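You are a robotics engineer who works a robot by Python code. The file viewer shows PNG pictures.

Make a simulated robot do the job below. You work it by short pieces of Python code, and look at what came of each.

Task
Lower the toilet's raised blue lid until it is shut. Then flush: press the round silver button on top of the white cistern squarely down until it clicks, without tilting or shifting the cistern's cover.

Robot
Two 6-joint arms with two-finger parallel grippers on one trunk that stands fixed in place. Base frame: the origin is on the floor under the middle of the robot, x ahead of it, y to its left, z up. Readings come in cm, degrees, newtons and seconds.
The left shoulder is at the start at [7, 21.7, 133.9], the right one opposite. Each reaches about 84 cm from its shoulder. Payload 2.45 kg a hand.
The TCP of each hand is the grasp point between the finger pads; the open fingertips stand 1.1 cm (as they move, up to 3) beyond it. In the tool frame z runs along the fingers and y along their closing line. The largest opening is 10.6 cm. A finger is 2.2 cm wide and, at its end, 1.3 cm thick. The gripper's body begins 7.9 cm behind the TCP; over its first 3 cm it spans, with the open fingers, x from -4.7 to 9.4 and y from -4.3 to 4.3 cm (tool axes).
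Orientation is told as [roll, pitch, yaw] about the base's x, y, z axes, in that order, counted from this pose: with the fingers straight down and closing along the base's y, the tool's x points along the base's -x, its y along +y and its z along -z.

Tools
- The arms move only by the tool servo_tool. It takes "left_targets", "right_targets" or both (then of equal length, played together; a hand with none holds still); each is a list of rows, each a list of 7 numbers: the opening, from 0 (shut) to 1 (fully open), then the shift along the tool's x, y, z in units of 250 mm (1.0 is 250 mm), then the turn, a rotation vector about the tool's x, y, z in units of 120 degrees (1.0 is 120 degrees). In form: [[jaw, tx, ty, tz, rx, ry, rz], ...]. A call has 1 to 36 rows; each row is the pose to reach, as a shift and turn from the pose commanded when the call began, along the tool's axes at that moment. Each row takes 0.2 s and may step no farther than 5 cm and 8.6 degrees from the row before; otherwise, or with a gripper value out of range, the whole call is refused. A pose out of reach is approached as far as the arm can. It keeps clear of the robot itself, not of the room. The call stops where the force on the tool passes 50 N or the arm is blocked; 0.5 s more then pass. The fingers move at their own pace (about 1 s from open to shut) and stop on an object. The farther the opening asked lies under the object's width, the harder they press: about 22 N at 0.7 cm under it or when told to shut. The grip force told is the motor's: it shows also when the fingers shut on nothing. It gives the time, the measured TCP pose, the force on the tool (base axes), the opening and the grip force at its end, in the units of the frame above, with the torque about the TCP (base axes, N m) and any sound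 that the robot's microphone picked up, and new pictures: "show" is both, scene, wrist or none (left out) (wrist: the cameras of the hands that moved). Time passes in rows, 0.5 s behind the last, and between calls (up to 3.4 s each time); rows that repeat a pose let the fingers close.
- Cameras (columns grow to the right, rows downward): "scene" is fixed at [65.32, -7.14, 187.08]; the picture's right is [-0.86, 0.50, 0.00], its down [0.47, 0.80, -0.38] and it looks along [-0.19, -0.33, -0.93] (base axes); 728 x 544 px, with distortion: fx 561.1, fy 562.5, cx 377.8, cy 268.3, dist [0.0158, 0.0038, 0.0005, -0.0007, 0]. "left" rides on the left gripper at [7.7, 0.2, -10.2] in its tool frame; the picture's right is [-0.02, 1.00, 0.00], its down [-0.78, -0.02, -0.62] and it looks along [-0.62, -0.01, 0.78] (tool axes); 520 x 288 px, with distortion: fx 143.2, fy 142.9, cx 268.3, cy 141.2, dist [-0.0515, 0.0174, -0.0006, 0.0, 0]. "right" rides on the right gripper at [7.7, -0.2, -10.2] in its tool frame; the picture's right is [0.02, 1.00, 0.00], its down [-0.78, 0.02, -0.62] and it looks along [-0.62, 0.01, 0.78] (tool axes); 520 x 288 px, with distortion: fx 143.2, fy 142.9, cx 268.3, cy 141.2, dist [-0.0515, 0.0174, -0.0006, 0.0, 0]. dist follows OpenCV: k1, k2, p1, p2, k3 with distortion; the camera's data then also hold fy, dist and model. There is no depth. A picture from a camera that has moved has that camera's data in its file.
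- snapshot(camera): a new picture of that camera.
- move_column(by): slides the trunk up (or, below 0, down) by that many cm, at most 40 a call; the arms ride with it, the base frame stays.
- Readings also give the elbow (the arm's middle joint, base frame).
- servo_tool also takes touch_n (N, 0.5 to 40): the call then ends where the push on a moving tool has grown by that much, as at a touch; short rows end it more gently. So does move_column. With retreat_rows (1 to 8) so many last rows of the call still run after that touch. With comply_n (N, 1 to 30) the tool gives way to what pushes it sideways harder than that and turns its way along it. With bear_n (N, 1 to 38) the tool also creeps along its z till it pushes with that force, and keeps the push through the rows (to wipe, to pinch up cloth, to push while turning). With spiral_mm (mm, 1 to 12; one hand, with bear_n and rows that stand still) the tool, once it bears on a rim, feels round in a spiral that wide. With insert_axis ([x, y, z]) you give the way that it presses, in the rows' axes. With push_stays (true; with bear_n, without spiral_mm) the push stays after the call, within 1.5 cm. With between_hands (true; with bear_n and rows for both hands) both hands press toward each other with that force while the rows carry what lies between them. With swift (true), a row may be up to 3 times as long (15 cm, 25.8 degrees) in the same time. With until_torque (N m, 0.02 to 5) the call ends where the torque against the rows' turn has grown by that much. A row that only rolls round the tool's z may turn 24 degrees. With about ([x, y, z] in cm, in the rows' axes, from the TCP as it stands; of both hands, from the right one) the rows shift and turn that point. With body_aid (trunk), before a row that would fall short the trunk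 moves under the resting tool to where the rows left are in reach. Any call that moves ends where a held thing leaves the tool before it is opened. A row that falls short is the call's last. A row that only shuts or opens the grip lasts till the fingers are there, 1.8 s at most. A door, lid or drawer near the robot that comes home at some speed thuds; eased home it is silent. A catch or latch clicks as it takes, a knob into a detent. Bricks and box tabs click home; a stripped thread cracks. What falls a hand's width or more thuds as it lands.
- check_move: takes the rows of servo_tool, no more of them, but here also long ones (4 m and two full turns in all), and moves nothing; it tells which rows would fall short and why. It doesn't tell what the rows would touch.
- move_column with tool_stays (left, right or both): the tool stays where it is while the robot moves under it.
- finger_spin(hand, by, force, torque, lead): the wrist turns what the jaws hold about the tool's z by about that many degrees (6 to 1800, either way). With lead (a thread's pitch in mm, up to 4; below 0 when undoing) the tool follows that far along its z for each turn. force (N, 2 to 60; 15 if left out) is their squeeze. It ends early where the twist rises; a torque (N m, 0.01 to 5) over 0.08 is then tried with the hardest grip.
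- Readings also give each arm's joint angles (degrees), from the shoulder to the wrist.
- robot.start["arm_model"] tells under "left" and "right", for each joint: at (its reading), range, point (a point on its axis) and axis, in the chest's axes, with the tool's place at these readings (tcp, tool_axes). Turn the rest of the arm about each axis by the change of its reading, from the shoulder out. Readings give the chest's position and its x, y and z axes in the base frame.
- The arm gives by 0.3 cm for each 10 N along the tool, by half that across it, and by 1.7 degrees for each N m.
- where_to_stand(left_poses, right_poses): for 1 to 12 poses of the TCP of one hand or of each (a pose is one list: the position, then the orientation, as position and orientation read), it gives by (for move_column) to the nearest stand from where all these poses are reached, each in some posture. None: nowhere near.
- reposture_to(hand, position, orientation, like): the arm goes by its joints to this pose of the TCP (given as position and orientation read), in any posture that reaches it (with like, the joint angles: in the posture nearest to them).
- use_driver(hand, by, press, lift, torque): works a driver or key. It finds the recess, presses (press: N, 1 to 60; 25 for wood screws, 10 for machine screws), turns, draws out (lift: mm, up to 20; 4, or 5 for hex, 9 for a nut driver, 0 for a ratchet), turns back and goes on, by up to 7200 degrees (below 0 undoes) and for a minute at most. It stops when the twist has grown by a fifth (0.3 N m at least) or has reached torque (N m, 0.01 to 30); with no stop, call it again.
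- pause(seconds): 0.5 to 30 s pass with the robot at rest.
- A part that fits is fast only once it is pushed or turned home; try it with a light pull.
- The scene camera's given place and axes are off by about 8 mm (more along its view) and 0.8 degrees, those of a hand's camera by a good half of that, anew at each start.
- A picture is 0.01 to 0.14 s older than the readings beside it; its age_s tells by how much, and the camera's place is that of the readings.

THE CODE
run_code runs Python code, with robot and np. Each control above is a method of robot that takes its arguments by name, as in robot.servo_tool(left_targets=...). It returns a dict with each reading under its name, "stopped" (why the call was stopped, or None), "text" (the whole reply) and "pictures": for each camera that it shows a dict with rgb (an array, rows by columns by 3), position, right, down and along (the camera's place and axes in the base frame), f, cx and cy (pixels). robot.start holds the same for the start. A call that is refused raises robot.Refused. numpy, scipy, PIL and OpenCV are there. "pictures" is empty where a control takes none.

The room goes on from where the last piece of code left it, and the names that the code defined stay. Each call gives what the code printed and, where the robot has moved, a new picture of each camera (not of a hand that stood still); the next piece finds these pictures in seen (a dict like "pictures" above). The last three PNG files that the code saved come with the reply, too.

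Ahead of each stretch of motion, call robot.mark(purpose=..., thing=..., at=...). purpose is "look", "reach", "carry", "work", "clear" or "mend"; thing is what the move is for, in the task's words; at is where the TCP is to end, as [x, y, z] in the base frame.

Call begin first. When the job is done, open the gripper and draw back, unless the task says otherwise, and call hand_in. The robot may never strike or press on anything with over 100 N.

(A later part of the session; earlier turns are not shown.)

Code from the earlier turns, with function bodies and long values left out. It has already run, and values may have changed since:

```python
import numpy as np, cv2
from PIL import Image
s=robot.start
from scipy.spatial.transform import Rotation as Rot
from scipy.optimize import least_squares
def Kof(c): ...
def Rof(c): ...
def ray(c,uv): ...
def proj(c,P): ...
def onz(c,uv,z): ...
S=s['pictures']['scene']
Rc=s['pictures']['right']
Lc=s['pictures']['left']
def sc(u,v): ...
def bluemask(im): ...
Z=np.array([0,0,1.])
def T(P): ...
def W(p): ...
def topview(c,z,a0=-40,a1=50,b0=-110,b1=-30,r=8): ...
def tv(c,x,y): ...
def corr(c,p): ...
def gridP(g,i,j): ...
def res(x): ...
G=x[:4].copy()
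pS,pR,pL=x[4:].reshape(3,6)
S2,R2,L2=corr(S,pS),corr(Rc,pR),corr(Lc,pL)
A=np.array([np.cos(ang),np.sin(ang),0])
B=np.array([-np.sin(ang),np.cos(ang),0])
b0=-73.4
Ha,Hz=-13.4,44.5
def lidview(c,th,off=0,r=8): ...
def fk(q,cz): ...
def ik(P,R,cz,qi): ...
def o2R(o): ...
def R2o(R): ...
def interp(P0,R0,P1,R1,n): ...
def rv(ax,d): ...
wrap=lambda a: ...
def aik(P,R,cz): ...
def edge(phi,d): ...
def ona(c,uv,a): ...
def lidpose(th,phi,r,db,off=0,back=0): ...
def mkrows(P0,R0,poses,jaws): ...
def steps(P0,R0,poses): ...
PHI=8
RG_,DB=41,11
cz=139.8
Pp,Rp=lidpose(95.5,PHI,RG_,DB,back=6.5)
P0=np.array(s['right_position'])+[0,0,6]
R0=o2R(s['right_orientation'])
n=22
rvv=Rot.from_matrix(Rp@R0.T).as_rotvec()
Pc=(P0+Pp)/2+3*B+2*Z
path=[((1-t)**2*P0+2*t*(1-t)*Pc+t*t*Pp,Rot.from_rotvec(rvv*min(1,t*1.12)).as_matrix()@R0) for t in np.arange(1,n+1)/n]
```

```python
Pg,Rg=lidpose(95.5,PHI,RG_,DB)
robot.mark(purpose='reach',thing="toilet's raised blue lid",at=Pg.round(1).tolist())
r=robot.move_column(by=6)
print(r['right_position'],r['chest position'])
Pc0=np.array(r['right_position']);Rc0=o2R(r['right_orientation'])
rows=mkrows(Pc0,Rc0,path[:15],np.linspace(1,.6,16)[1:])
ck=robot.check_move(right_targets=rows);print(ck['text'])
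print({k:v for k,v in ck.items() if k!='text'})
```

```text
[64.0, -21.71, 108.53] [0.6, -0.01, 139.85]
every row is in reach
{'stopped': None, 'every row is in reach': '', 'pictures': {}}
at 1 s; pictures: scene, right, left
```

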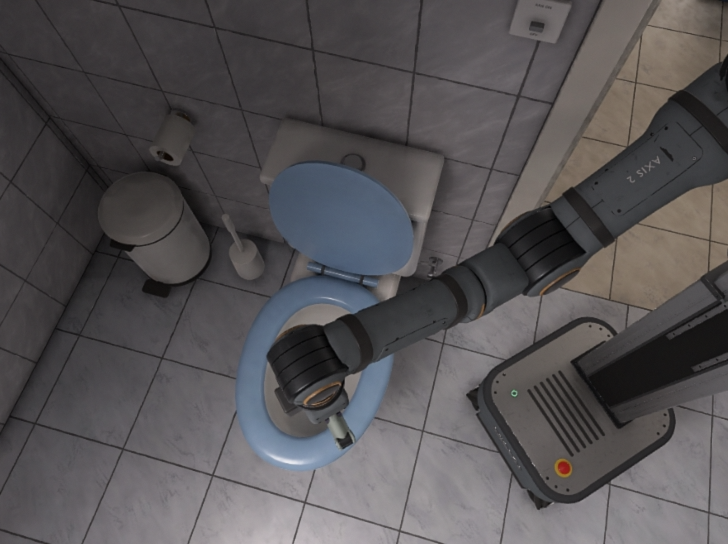

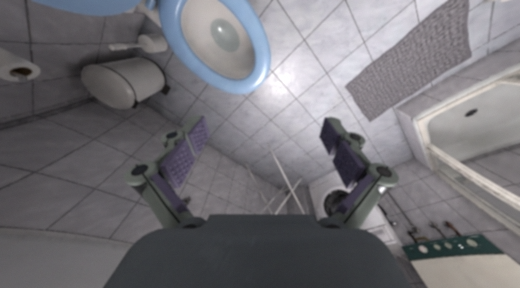

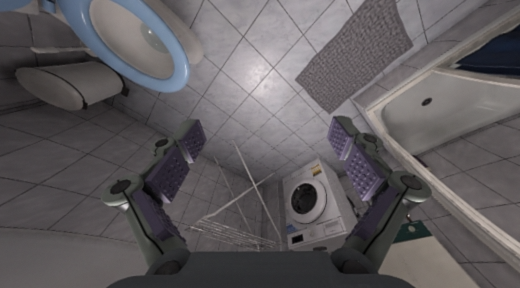

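```python
pics=[dict(seen)]
def rep(r):
    print('stopped',r['stopped'],'| t',r['t'],'T',T(r['right_position']).round(2),'ori',r['right_orientation'],'F(T)',T(r['right_force']).round(1),'tq',T(r['right_torque']).round(2),'w',r['right_grip_width'],r['right_grip_force'])
    print(' q',r['right_joint angles'],'elbow',T(r['right_elbow']).round(1),'chest',r.get('chest position'),[l for l in r['text'].split('\n') if 'sound' in l or 'heard' in l])
r=robot.servo_tool(right_targets=rows,show='both');rep(r);print(r['text'])
cmd=path[14];pics.append(r['pictures'])
def big(c,n='r.png',g=1.3): Image.fromarray(np.clip(c['rgb']*g,0,255).astype(np.uint8)).resize((1560,864),Image.LANCZOS).save(n)
big(r['pictures']['right'])
```

```text
stopped None | t 4.8 T [ -2.24 -56.18  94.24] ori [-47.8, 57.6, 63.8] F(T) [ 0.9  0.6 -0.2] tq [-0.03 -0.06  0.01] w 6.32 0.2
 q [-23.3, 3.2, 0.0, 102.1, -69.0, -62.1, -62.8] elbow [-18.  -15.  111.5] chest [0.36, -0.07, 139.79] []
t: 4.8
left_position: [64.08, 21.62, 115.12]
left_orientation: [0.1, 0.1, 0.0]
left_force: [-0.1, 0.5, 0.4]
left_torque: [0.0, -0.03, 0.02]
left_grip_width: 10.6
left_grip_force: 0.1
left_joint angles: [56.3, -0.1, 0.0, 59.1, -0.1, -115.3, 0.0]
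left_elbow: [33.12, 21.57, 125.77]
right_position: [38.28, -41.18, 94.24]
right_orientation: [-47.8, 57.6, 63.8]
right_force: [0.2, 1.0, -0.2]
right_torque: [0.02, -0.06, 0.01]
right_grip_width: 6.32
right_grip_force: 0.2
right_joint angles: [-23.3, 3.2, 0.0, 102.1, -69.0, -62.1, -62.8]
right_elbow: [-2.0, -23.34, 111.49]
right joints allow a turn about the tool's z of: [230.0, -110.0]
trunk travel left (down, up): [-87.1, 6.9]
chest position: [0.36, -0.07, 139.79]
chest axes: [[1.0, 0.0, -0.0026], [0.0, 1.0, 0.0003], [0.0026, -0.0003, 1.0]]
at 5 s; pictures: scene, right, r.png
```

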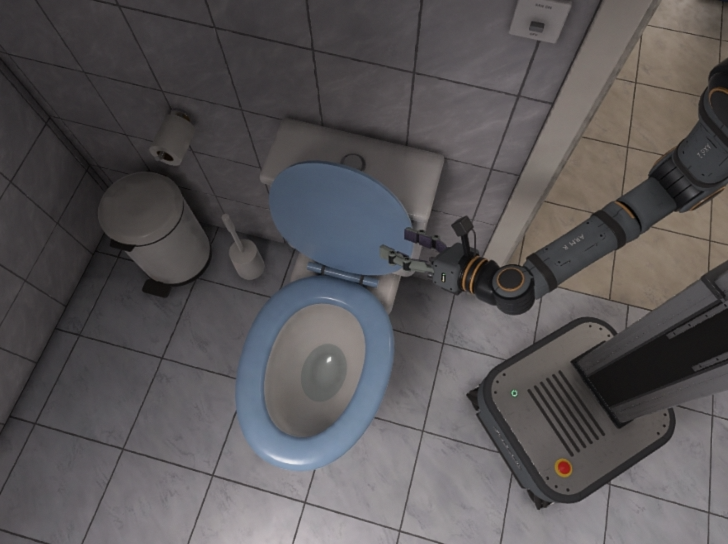

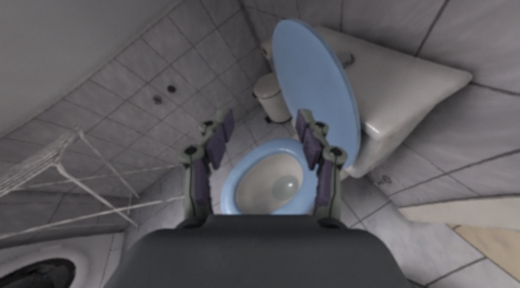

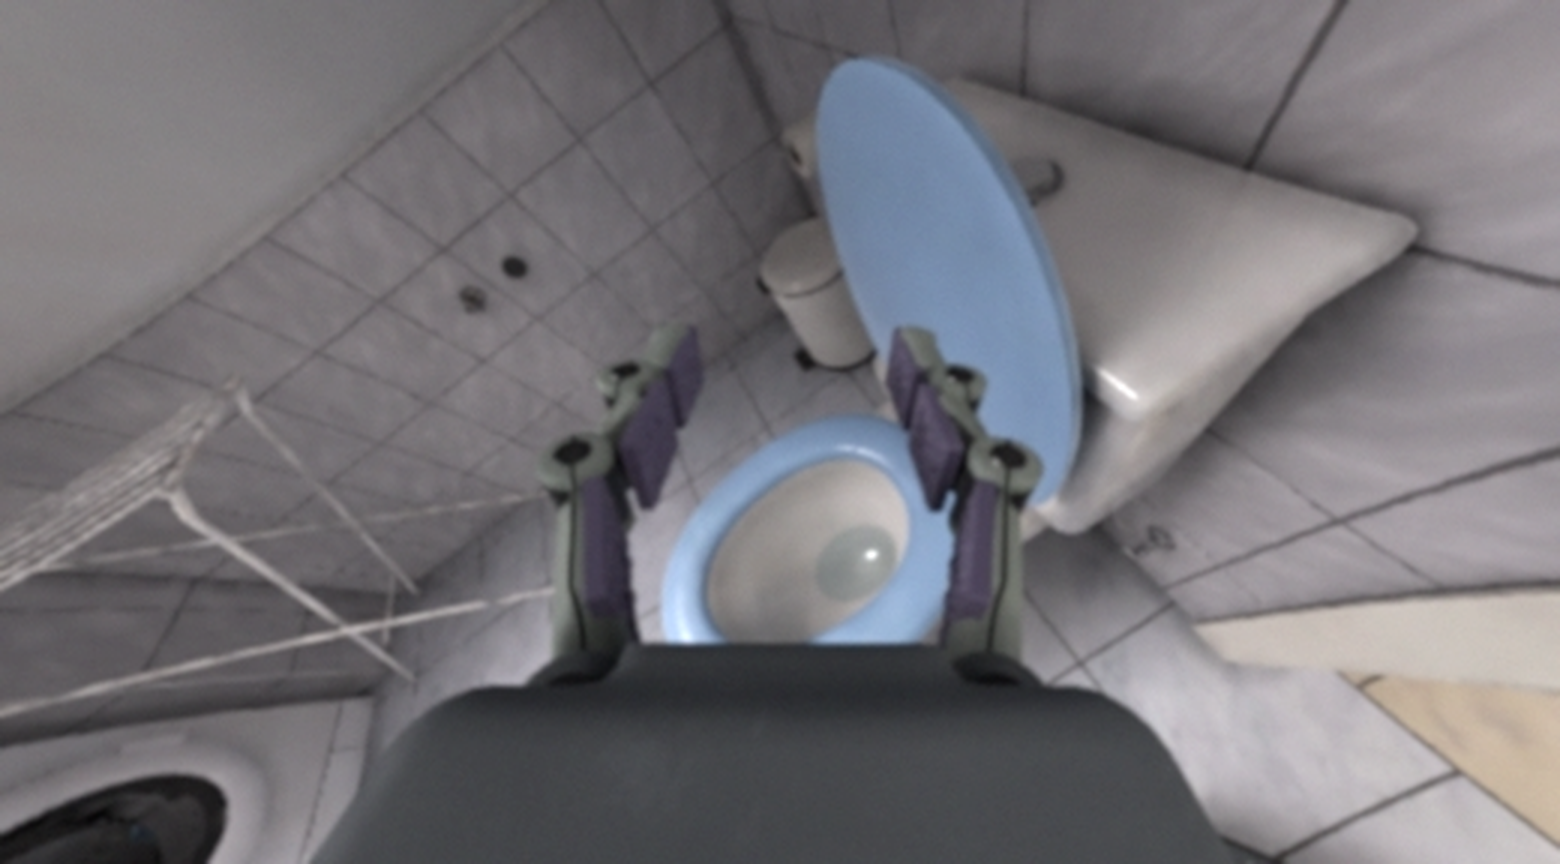

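```python
c1=corr(pics[1]['right'],pR);S1=corr(pics[1]['scene'],pS)
def overlay(c,curves,name,k=3,crop=None,g=1.3):
    im=cv2.resize(np.clip(c['rgb']*g,0,255).astype(np.uint8),None,fx=k,fy=k,interpolation=cv2.INTER_CUBIC)
    for P,col in curves:
        for u,v in (proj(c,P)+.5)*k-.5:
            if abs(u)<1e4 and abs(v)<1e4: cv2.circle(im,(int(round(u)),int(round(v))),1,col,-1)
    if crop: im=im[crop[1]*k:crop[3]*k,crop[0]*k:crop[2]*k]
    Image.fromarray(im).save(name)
# underside outline picked in the scene picture
ol=np.array([sc(*p) for p in [(277,440),(285,390),(310,345),(350,313),(400,295),(460,291),(520,298),(580,314),(640,338),(700,372),(760,420),(810,478),(842,540),(853,600),(848,660),(820,705),(770,732),(700,741),(630,736),(560,722),(480,696),(410,655),(350,603),(305,540),(283,485)]])
def onlid(c,uv,th,off=0):
    t=np.radians(th);n=-np.sin(t)*A+np.cos(t)*Z;p0=W([Ha,b0,Hz])+off*n
    d=ray(c,uv);return c['position']+d*(((p0-c['position'])@n)/(d@n))[:,None]
def line(p,q,n=40): return np.linspace(W(p),W(q),n)
cv=[(onlid(S1,ol,th),col) for th,col in ((93.5,(255,0,0)),(95.5,(0,255,0)))]
zc=78.5
cv+=[(np.vstack([line((-35,-54,zc),(-17.3,-54,zc)),line((-35,-54,zc),(-35,-92.4,zc)),line((-17.3,-54,zc),(-17.3,-92.4,zc))]),(255,255,0))]
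cv+=[(onz(S1,[sc(612,293)],z),(255,0,255)) for z in (77,78,79,80,81)]
cv+=[(line((G[0]+30.04*i,-160,0),(G[0]+30.04*i,0,0),100),(0,255,255)) for i in range(-1,3)]+[(line((-60,G[1]+30.04*i,0),(60,G[1]+30.04*i,0),80),(0,255,255)) for i in range(0,6)]
overlay(c1,cv,'r.png',k=5,crop=(190,0,520,288))
```

```text
at 5 s; pictures: r.png
```

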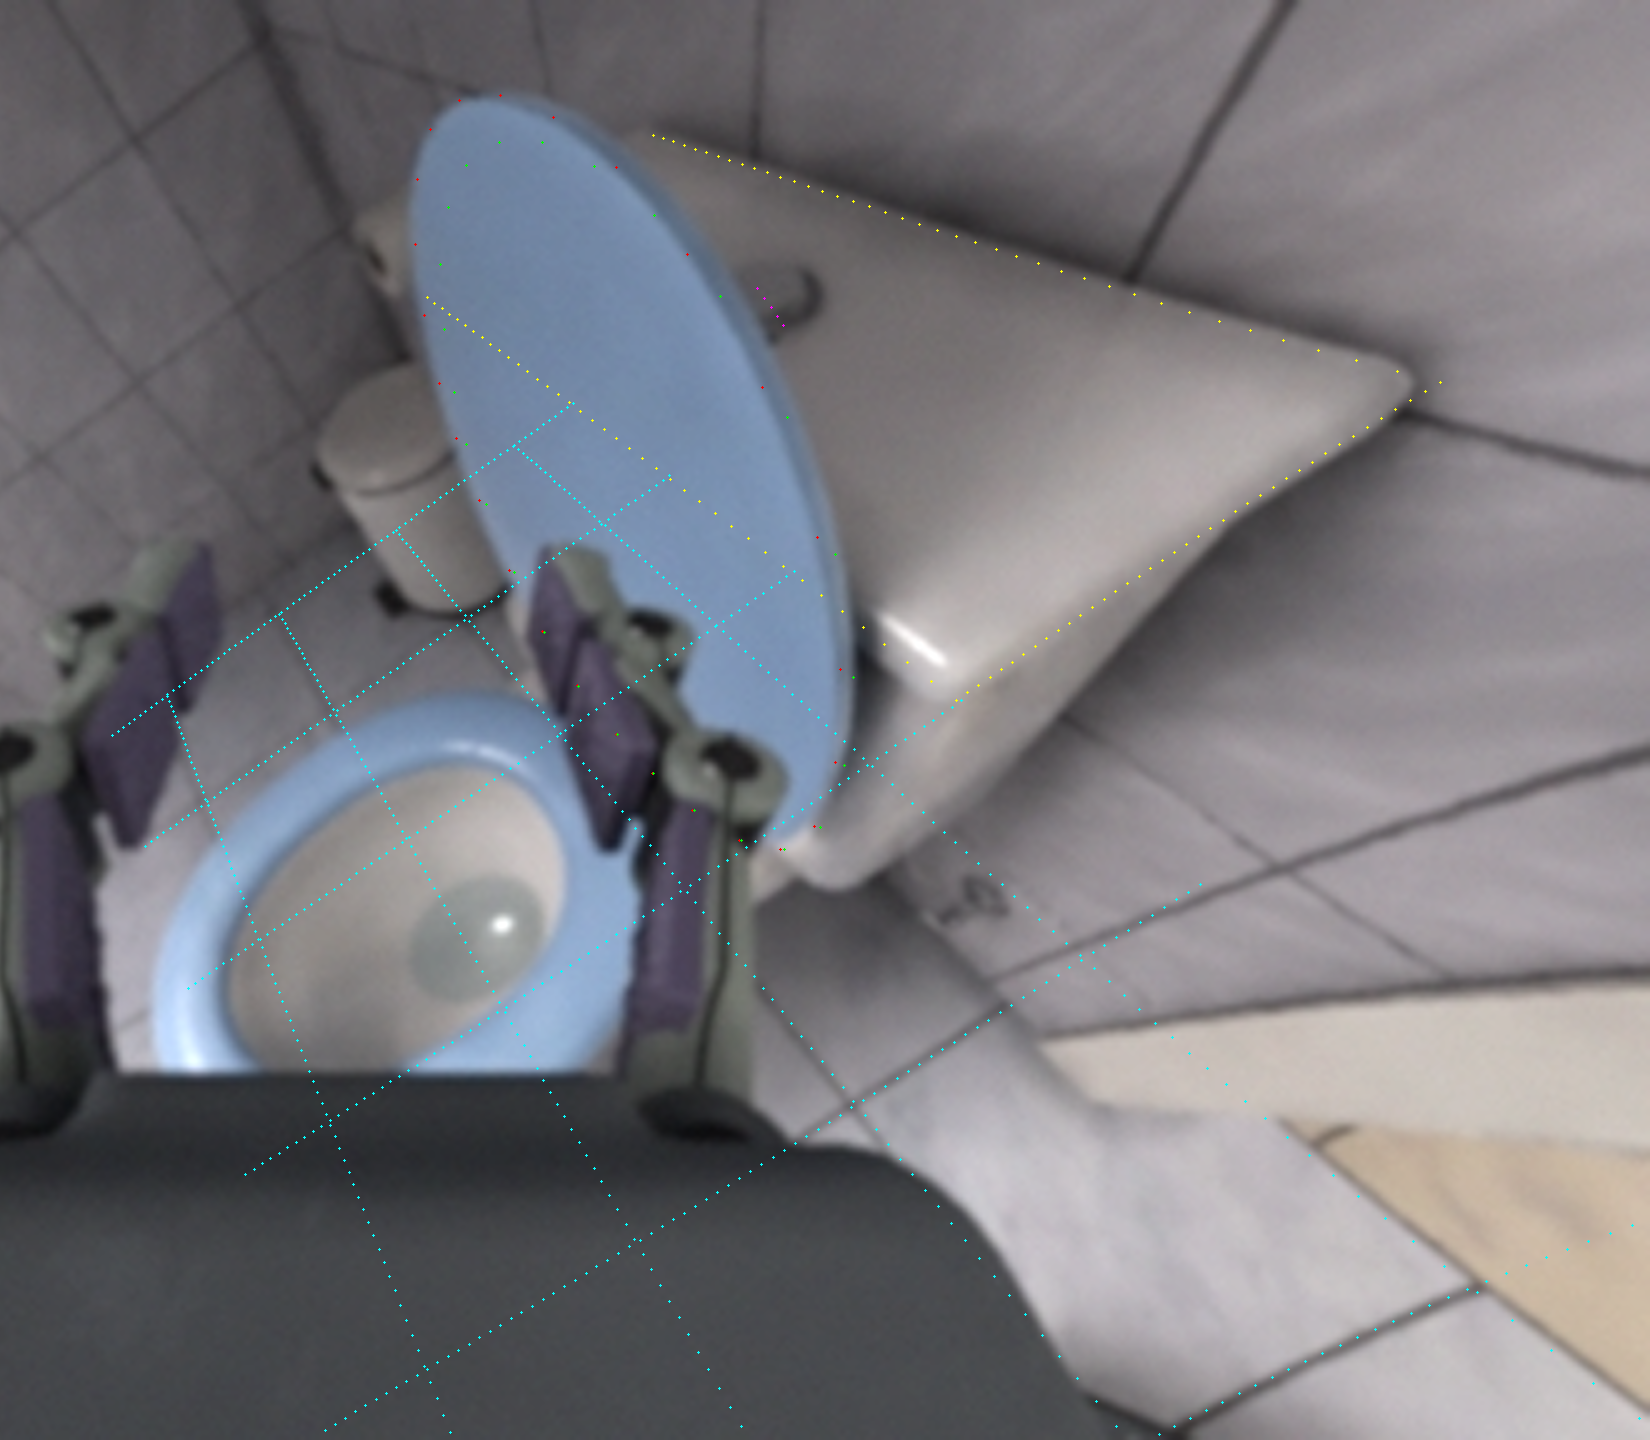

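```python
from scipy.interpolate import splprep,splev
tck,_=splprep(np.vstack([ol,ol[:1]]).T,s=1.0,per=1);olS=np.array(splev(np.linspace(0,1,2000),tck)).T
h=np.array([(190+(u+.5)/5-.5,(v+.5)/5-.5) for u,v in [(507,578),(470,495),(438,392),(415,290),(409,220),(418,155),(442,112),(480,97),(530,106),(590,145),(650,212),(710,300),(760,395),(800,495),(828,600),(838,690),(830,770),(805,822)]])
def rs(x):
    uv=proj(c1,onlid(S1,olS,x[0],x[1]))
    return np.linalg.norm(uv[None]-h[:,None],axis=2).min(1)
f=least_squares(rs,[93.5,0.01],diff_step=1e-3,x_scale=[1,1]);print(f.x,f.fun.round(1))
for th,off in ((93.4,0),(94,-.5),(94.6,-1),tuple(f.x)):
    print(th,off,np.sqrt((rs([th,off])**2).mean()))
    P=T(onlid(S1,olS,th,off));print(' top',P[P[:,2].argmax()],'bottom',P[P[:,2].argmin()])
    for z in (90,88,86,84,80,70,60):
        k=abs(P[:,2]-z)<.15;print('  ',z,P[k,0].mean().round(2),P[k,1].min().round(1),P[k,1].max().round(1),((P[k,1].min()+P[k,1].max())/2).round(2))
# finger tips in tool frame
def tool_ray(c,r,uv):
    R=o2R(r['right_orientation']);return R.T@(c['position']-r['right_position']),ray(c,uv)@R
for c,rr,pts in ((c1,r,[(697,323),(704,378),(893,326),(888,380)]),(R2,s,[(612,347),(627,410),(975,353),(960,410)])):
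    o,d=tool_ray(c,rr,[((u+.5)/3-.5,(v+.5)/3-.5) for u,v in pts]);w=rr['right_grip_width']/2
    print(o.round(2),[(o+dd*((np.sign(dd[1])*w-o[1])/dd[1])).round(2) for dd in d])
```

```text
[94.45 -0.83] [0.2 0.3 0.1 0.4 0.6 0.2 0.3 0.7 0.4 0.2 0.7 0.9 0.9 0.6 0.2 0.1 0.2 0.9]
93.4 0 0.8656168207294253
 top [-16.32 -73.5   93.7 ] bottom [-13.52 -74.51  46.49]
   90 -16.1 -82.9 -63.8 -73.33
   88 -15.98 -84.6 -61.8 -73.23
   86 -15.87 -86.0 -60.3 -73.18
   84 -15.75 -87.1 -59.2 -73.14
   80 -15.51 -88.7 -57.5 -73.08
   70 -14.91 -90.4 -55.6 -73.01
   60 -14.32 -89.2 -56.6 -72.9
94 -0.5 0.6495547421834855
 top [-16.34 -73.51  93.67] bottom [-13.11 -74.33  47.55]
   90 -16.08 -82.9 -63.7 -73.33
   88 -15.94 -84.7 -61.8 -73.22
   86 -15.8 -86.0 -60.3 -73.14
   84 -15.66 -87.1 -59.1 -73.1
   80 -15.38 -88.7 -57.4 -73.03
   70 -14.68 -90.3 -55.6 -72.92
   60 -13.98 -88.8 -56.7 -72.76
94.6 -1 0.5256657873304028
 top [-16.35 -73.51  93.65] bottom [-12.72 -74.16  48.56]
   90 -16.06 -82.9 -63.7 -73.32
   88 -15.9 -84.7 -61.7 -73.2
   86 -15.74 -86.1 -60.2 -73.12
   84 -15.57 -87.2 -59.0 -73.07
   80 -15.25 -88.7 -57.3 -72.98
   70 -14.45 -90.1 -55.5 -72.84
   60 -13.64 -88.4 -56.9 -72.64
94.45408594826071 -0.8324827168950424 0.5320213155205767
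 top [-16.39 -73.53  93.59] bottom [-12.85 -74.21  48.21]
   90 -16.11 -82.9 -63.8 -73.35
   88 -15.95 -84.7 -61.8 -73.2
   86 -15.8 -86.1 -60.2 -73.15
   84 -15.64 -87.1 -59.0 -73.08
   80 -15.33 -88.7 -57.4 -73.02
   70 -14.55 -90.2 -55.5 -72.87
   60 -13.77 -88.5 -56.8 -72.69
[  8.01  -0.02 -10.25] [array([ 2.28, -3.16,  1.9 ]), array([ 0.38, -3.16,  1.79]), array([1.64, 3.16, 3.3 ]), array([-0.21,  3.16,  2.77])]
[  7.82  -0.06 -10.36] [array([ 2.02, -5.3 ,  0.32]), array([-0.04, -5.3 ,  0.13]), array([1.55, 5.3 , 1.18]), array([-0.53,  5.3 ,  1.05])]
at 5 s; pictures: none, as the robot has not moved
```

```python
PHI=6;RG_,DB=42,12.4;TH0=94.2
Pp,Rp=lidpose(TH0,PHI,RG_,DB,back=5.7)
P1,R1=cmd;n=7
Pc=(P1+Pp)/2+1.0*B
rvv=Rot.from_matrix(Rp@R1.T).as_rotvec()
path2=[((1-t)**2*P1+2*t*(1-t)*Pc+t*t*Pp,Rot.from_rotvec(rvv*min(1,t*1.3)).as_matrix()@R1) for t in np.arange(1,n+1)/n]
print(steps(P1,R1,path2).max(0))
def show(path,cz):
    for p,R in path:
        o=aik(p,R,cz)
        print(T(p).round(1),T(R[:,2]).round(2),(o[0][0].round(),round(o[0][1]),T(fk(o[0][0],cz)[2][[3,5]]).round().tolist()) if o else None)
show(path2+[lidpose(TH0,PHI,RG_,DB)],139.8)
def windows(items):
    line=''
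    for nm,(p,R) in items:
        ok=[]
        for cz in range(54,147,1):
            o=aik(p,R,cz)
            if o and o[0][1]>1.5 and T(fk(o[0][0],cz)[2][3])[0]>-28: ok.append(cz)
        segs=np.split(ok,np.where(np.diff(ok)>2)[0]+1) if ok else []
        line+=f' {nm}:'+','.join(f'{x[0]}-{x[-1]}' for x in segs)
    print(line)
windows([(f'{th}/{bk}',lidpose(th,PHI,RG_,DB,back=bk)) for th,bk in ((85,0),(70,0),(62,0),(55,0),(45,0),(35,0),(28,0),(20,0),(15,0),(10,0),(2,0),(2,3),(2,5))])
rows=mkrows(P1,R1,path2,np.linspace(.6,.42,8)[1:]);print(robot.check_move(right_targets=rows)['text'])
```

```text
[2.3  6.53]
[ -4.4 -55.8  93.2] [-0.26 -0.92 -0.31] (array([-27.,   6.,   0., 100., -73., -59., -59.]), 29, [[-20.0, -15.0, 112.0], [1.0, -36.0, 100.0]])
[ -6.4 -55.5  92.2] [-0.21 -0.94 -0.26] (array([-30.,   9.,   0.,  97., -79., -55., -54.]), 32, [[-22.0, -15.0, 113.0], [-2.0, -35.0, 98.0]])
[ -8.5 -55.3  91.1] [-0.15 -0.97 -0.21] (array([-33.,  12.,   0.,  94., -85., -53., -49.]), 33, [[-24.0, -15.0, 114.0], [-5.0, -34.0, 96.0]])
[-10.5 -55.2  90.1] [-0.09 -0.98 -0.16] (array([-35.,  15.,   0.,  89., -93., -52., -42.]), 31, [[-25.0, -16.0, 114.0], [-9.0, -34.0, 94.0]])
[-12.5 -55.2  89.1] [-0.02 -0.99 -0.12] (array([ -36.,   17.,    0.,   84., -101.,  -52.,  -35.]), 30, [[-27.0, -16.0, 115.0], [-12.0, -34.0, 92.0]])
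[-14.5 -55.2  88. ] [ 0.01 -0.99 -0.1 ] (array([ -36.,   19.,    0.,   79., -105.,  -52.,  -30.]), 30, [[-27.0, -17.0, 115.0], [-15.0, -34.0, 90.0]])
[-16.5 -55.3  87. ] [ 0.01 -0.99 -0.1 ] (array([ -35.,   20.,    0.,   75., -107.,  -53.,  -25.]), 31, [[-27.0, -18.0, 115.0], [-17.0, -34.0, 89.0]])
[-16.5 -61.   86.4] [ 0.01 -0.99 -0.1 ] (array([ -27.,   23.,    0.,   67., -106.,  -49.,  -23.]), 39, [[-26.0, -22.0, 114.0], [-17.0, -39.0, 89.0]])
 85/0:61-61,132-146 70/0:54-58,74-74,104-144 62/0:54-80,93-140 55/0:54-87,97-135 45/0:54-60,95-127 35/0:93-118 28/0:91-112 20/0:87-104 15/0:85-99 10/0:81-95 2/0:79-88 2/3:82-89 2/5:86-90
every row is in reach
at 5 s; pictures: scene
```

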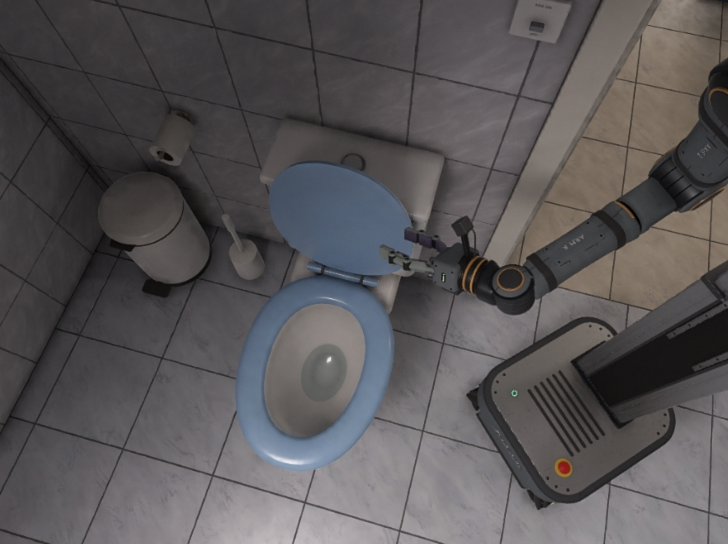

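```python
r1=r
r=robot.servo_tool(right_targets=rows,show='both');rep(r);r2=r
cmd=path2[-1];pics.append(r['pictures'])
c2=corr(r['pictures']['right'],pR)
lidP=onlid(S1,olS[::15],93.8,-.35)
cv=[(lidP,(255,0,0)),(line((Ha,b0-10,Hz),(Ha,b0+10,Hz),10),(0,255,0))]+cv[2:]
overlay(c2,cv,'r.png',k=5,crop=(150,0,480,288))
Image.fromarray(np.clip(r['pictures']['scene']['rgb'][60:330,330:728]*1.5,0,255).astype(np.uint8)).resize((1592,1080),Image.LANCZOS).save('sc.png')
```

```text
stopped None | t 7.7 T [-16.48 -55.26  87.27] ori [-36.3, 82.7, 99.1] F(T) [0.5 0.1 0.2] tq [-0.01  0.04  0.  ] w 4.44 0.1
 q [-35.9, 20.1, 0.0, 76.2, -106.3, -53.2, -25.6] elbow [-27.5 -17.5 115.6] chest [0.31, -0.12, 139.79] []
at 8 s; pictures: scene, right, r.png, sc.png
```

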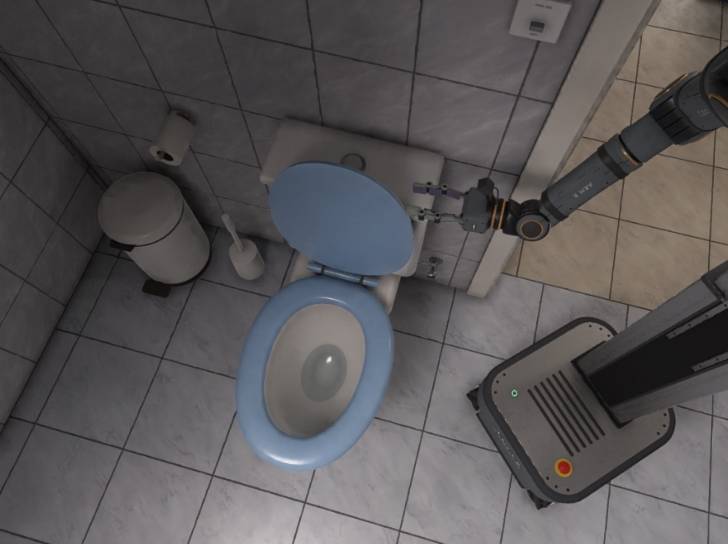

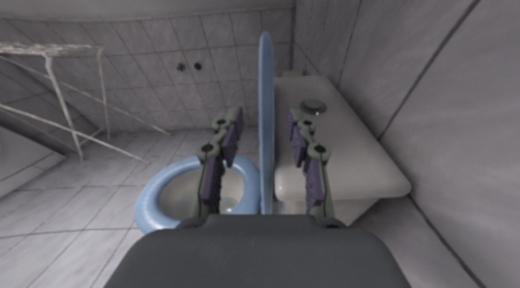

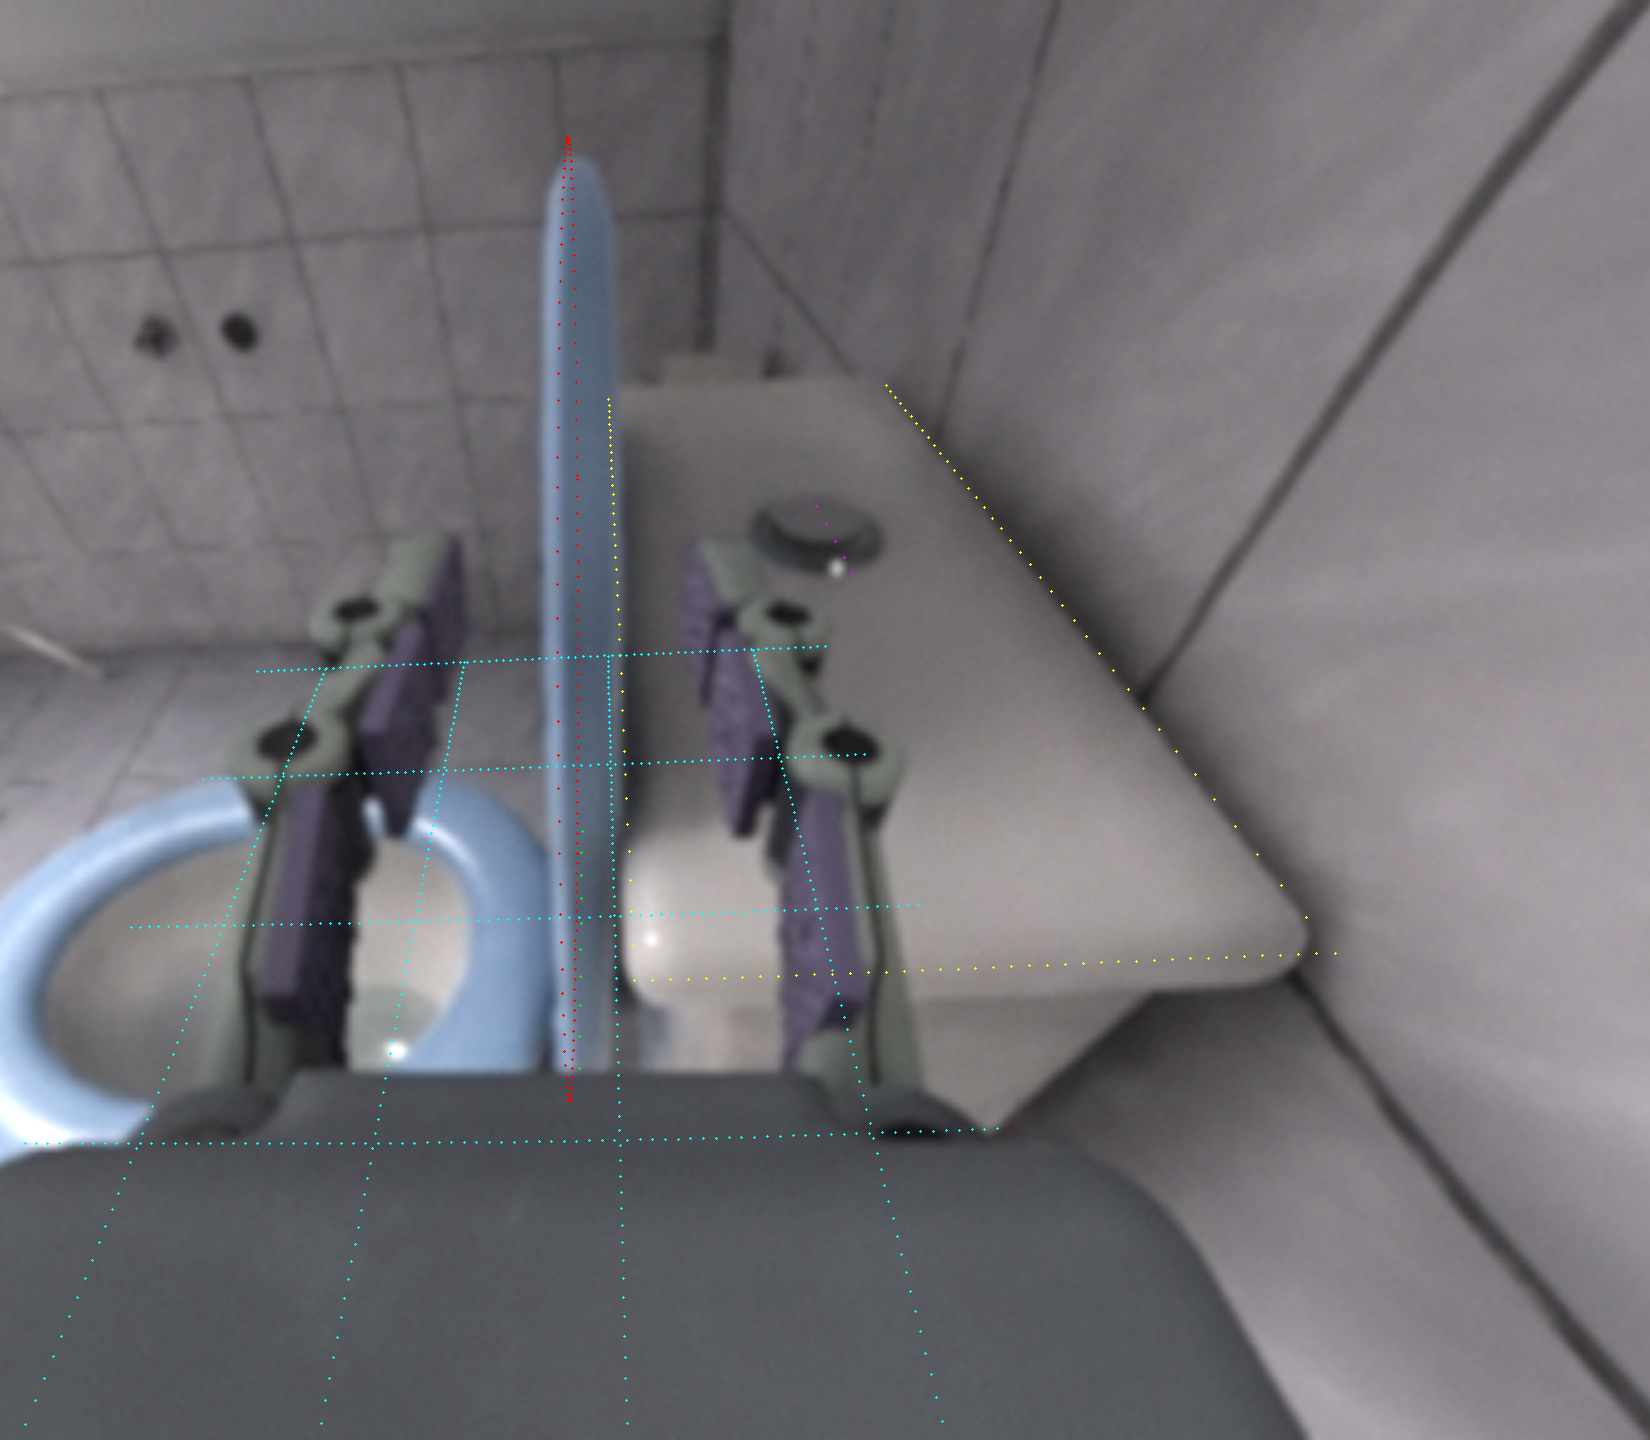

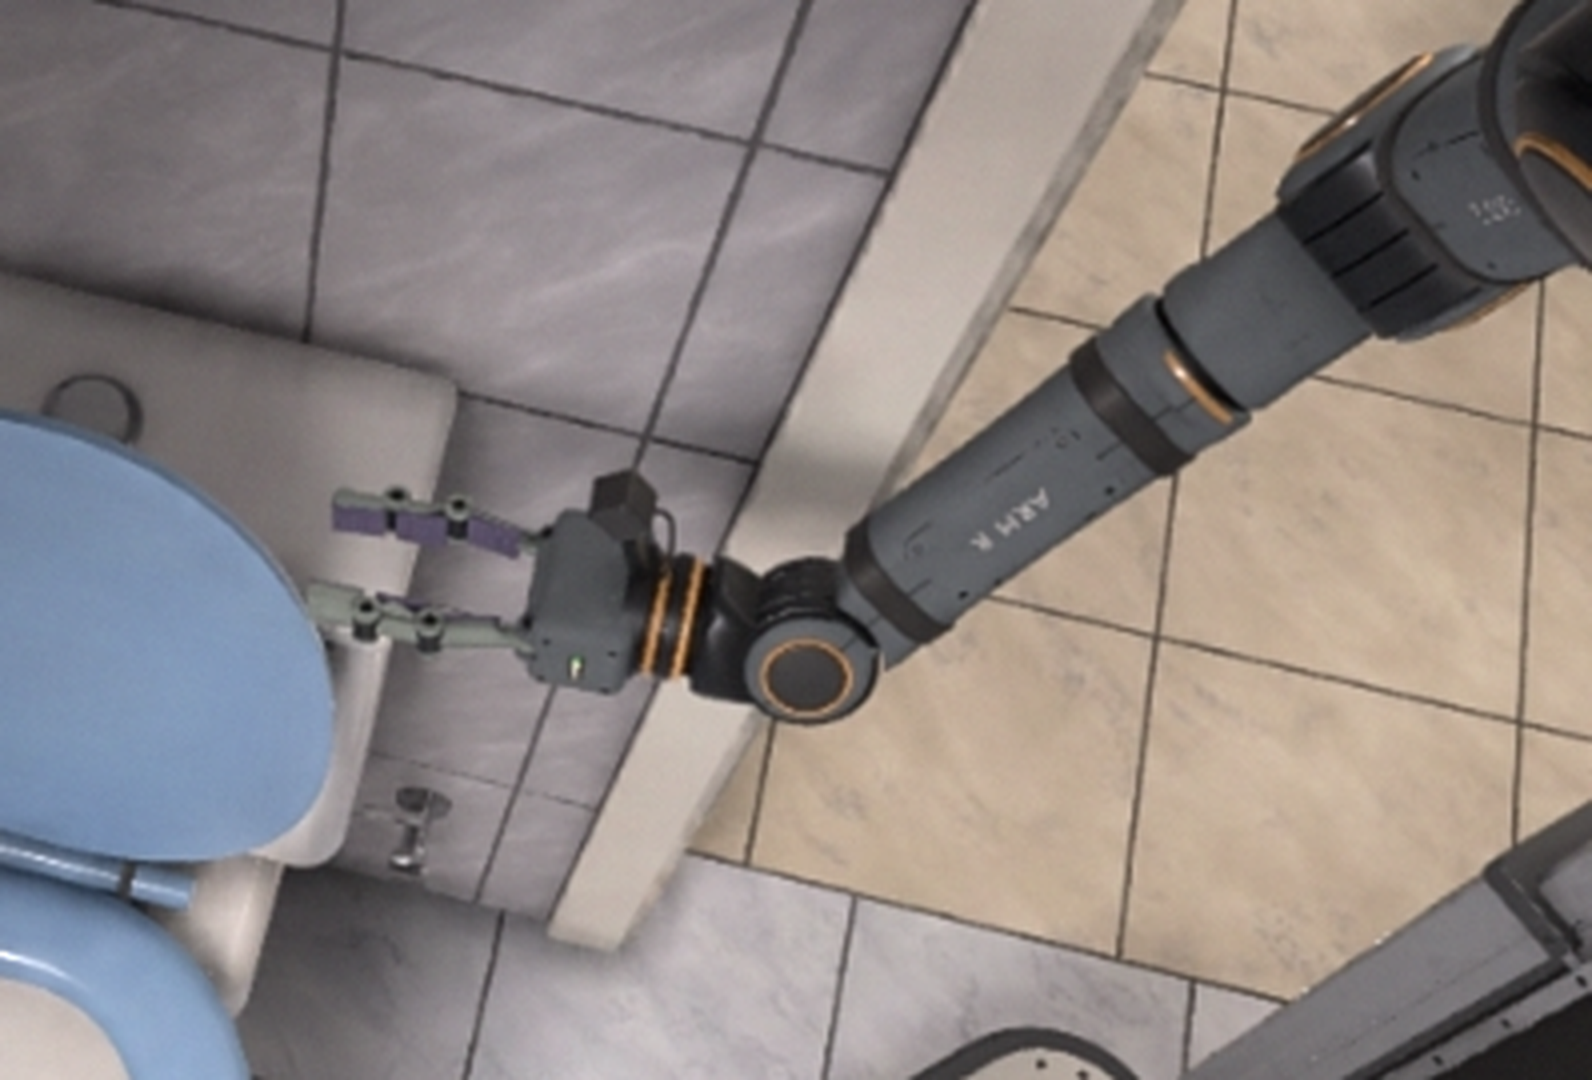

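```python
def crop(c,x0,y0,w,h,k,g=1.5):
    return cv2.resize(np.clip(c['rgb'][y0:y0+h,x0:x0+w]*g,0,255).astype(np.uint8),None,fx=k,fy=k,interpolation=cv2.INTER_CUBIC)
a=np.hstack([crop(pics[0]['right'],120,0,60,40,12),crop(pics[0]['left'],10,0,60,40,12)])
b=np.hstack([crop(pics[2]['scene'],295,250,120,50,12)])
Image.fromarray(np.vstack([a,b])).save('a.png')
a=np.hstack([crop(pics[1]['scene'],370,215,70,65,10),crop(pics[2]['scene'],395,170,70,65,10)])
b=np.hstack([crop(pics[2]['right'],200,90,140,60,10)])
Image.fromarray(np.vstack([a,b])).save('b.png')
Image.fromarray(np.vstack([crop(Rc,180,100,180,60,8),crop(Lc,180,100,180,60,8),crop(pics[1]['right'],180,90,180,60,8)])).save('c.png')
```

```text
at 8 s; pictures: a.png, b.png, c.png
```

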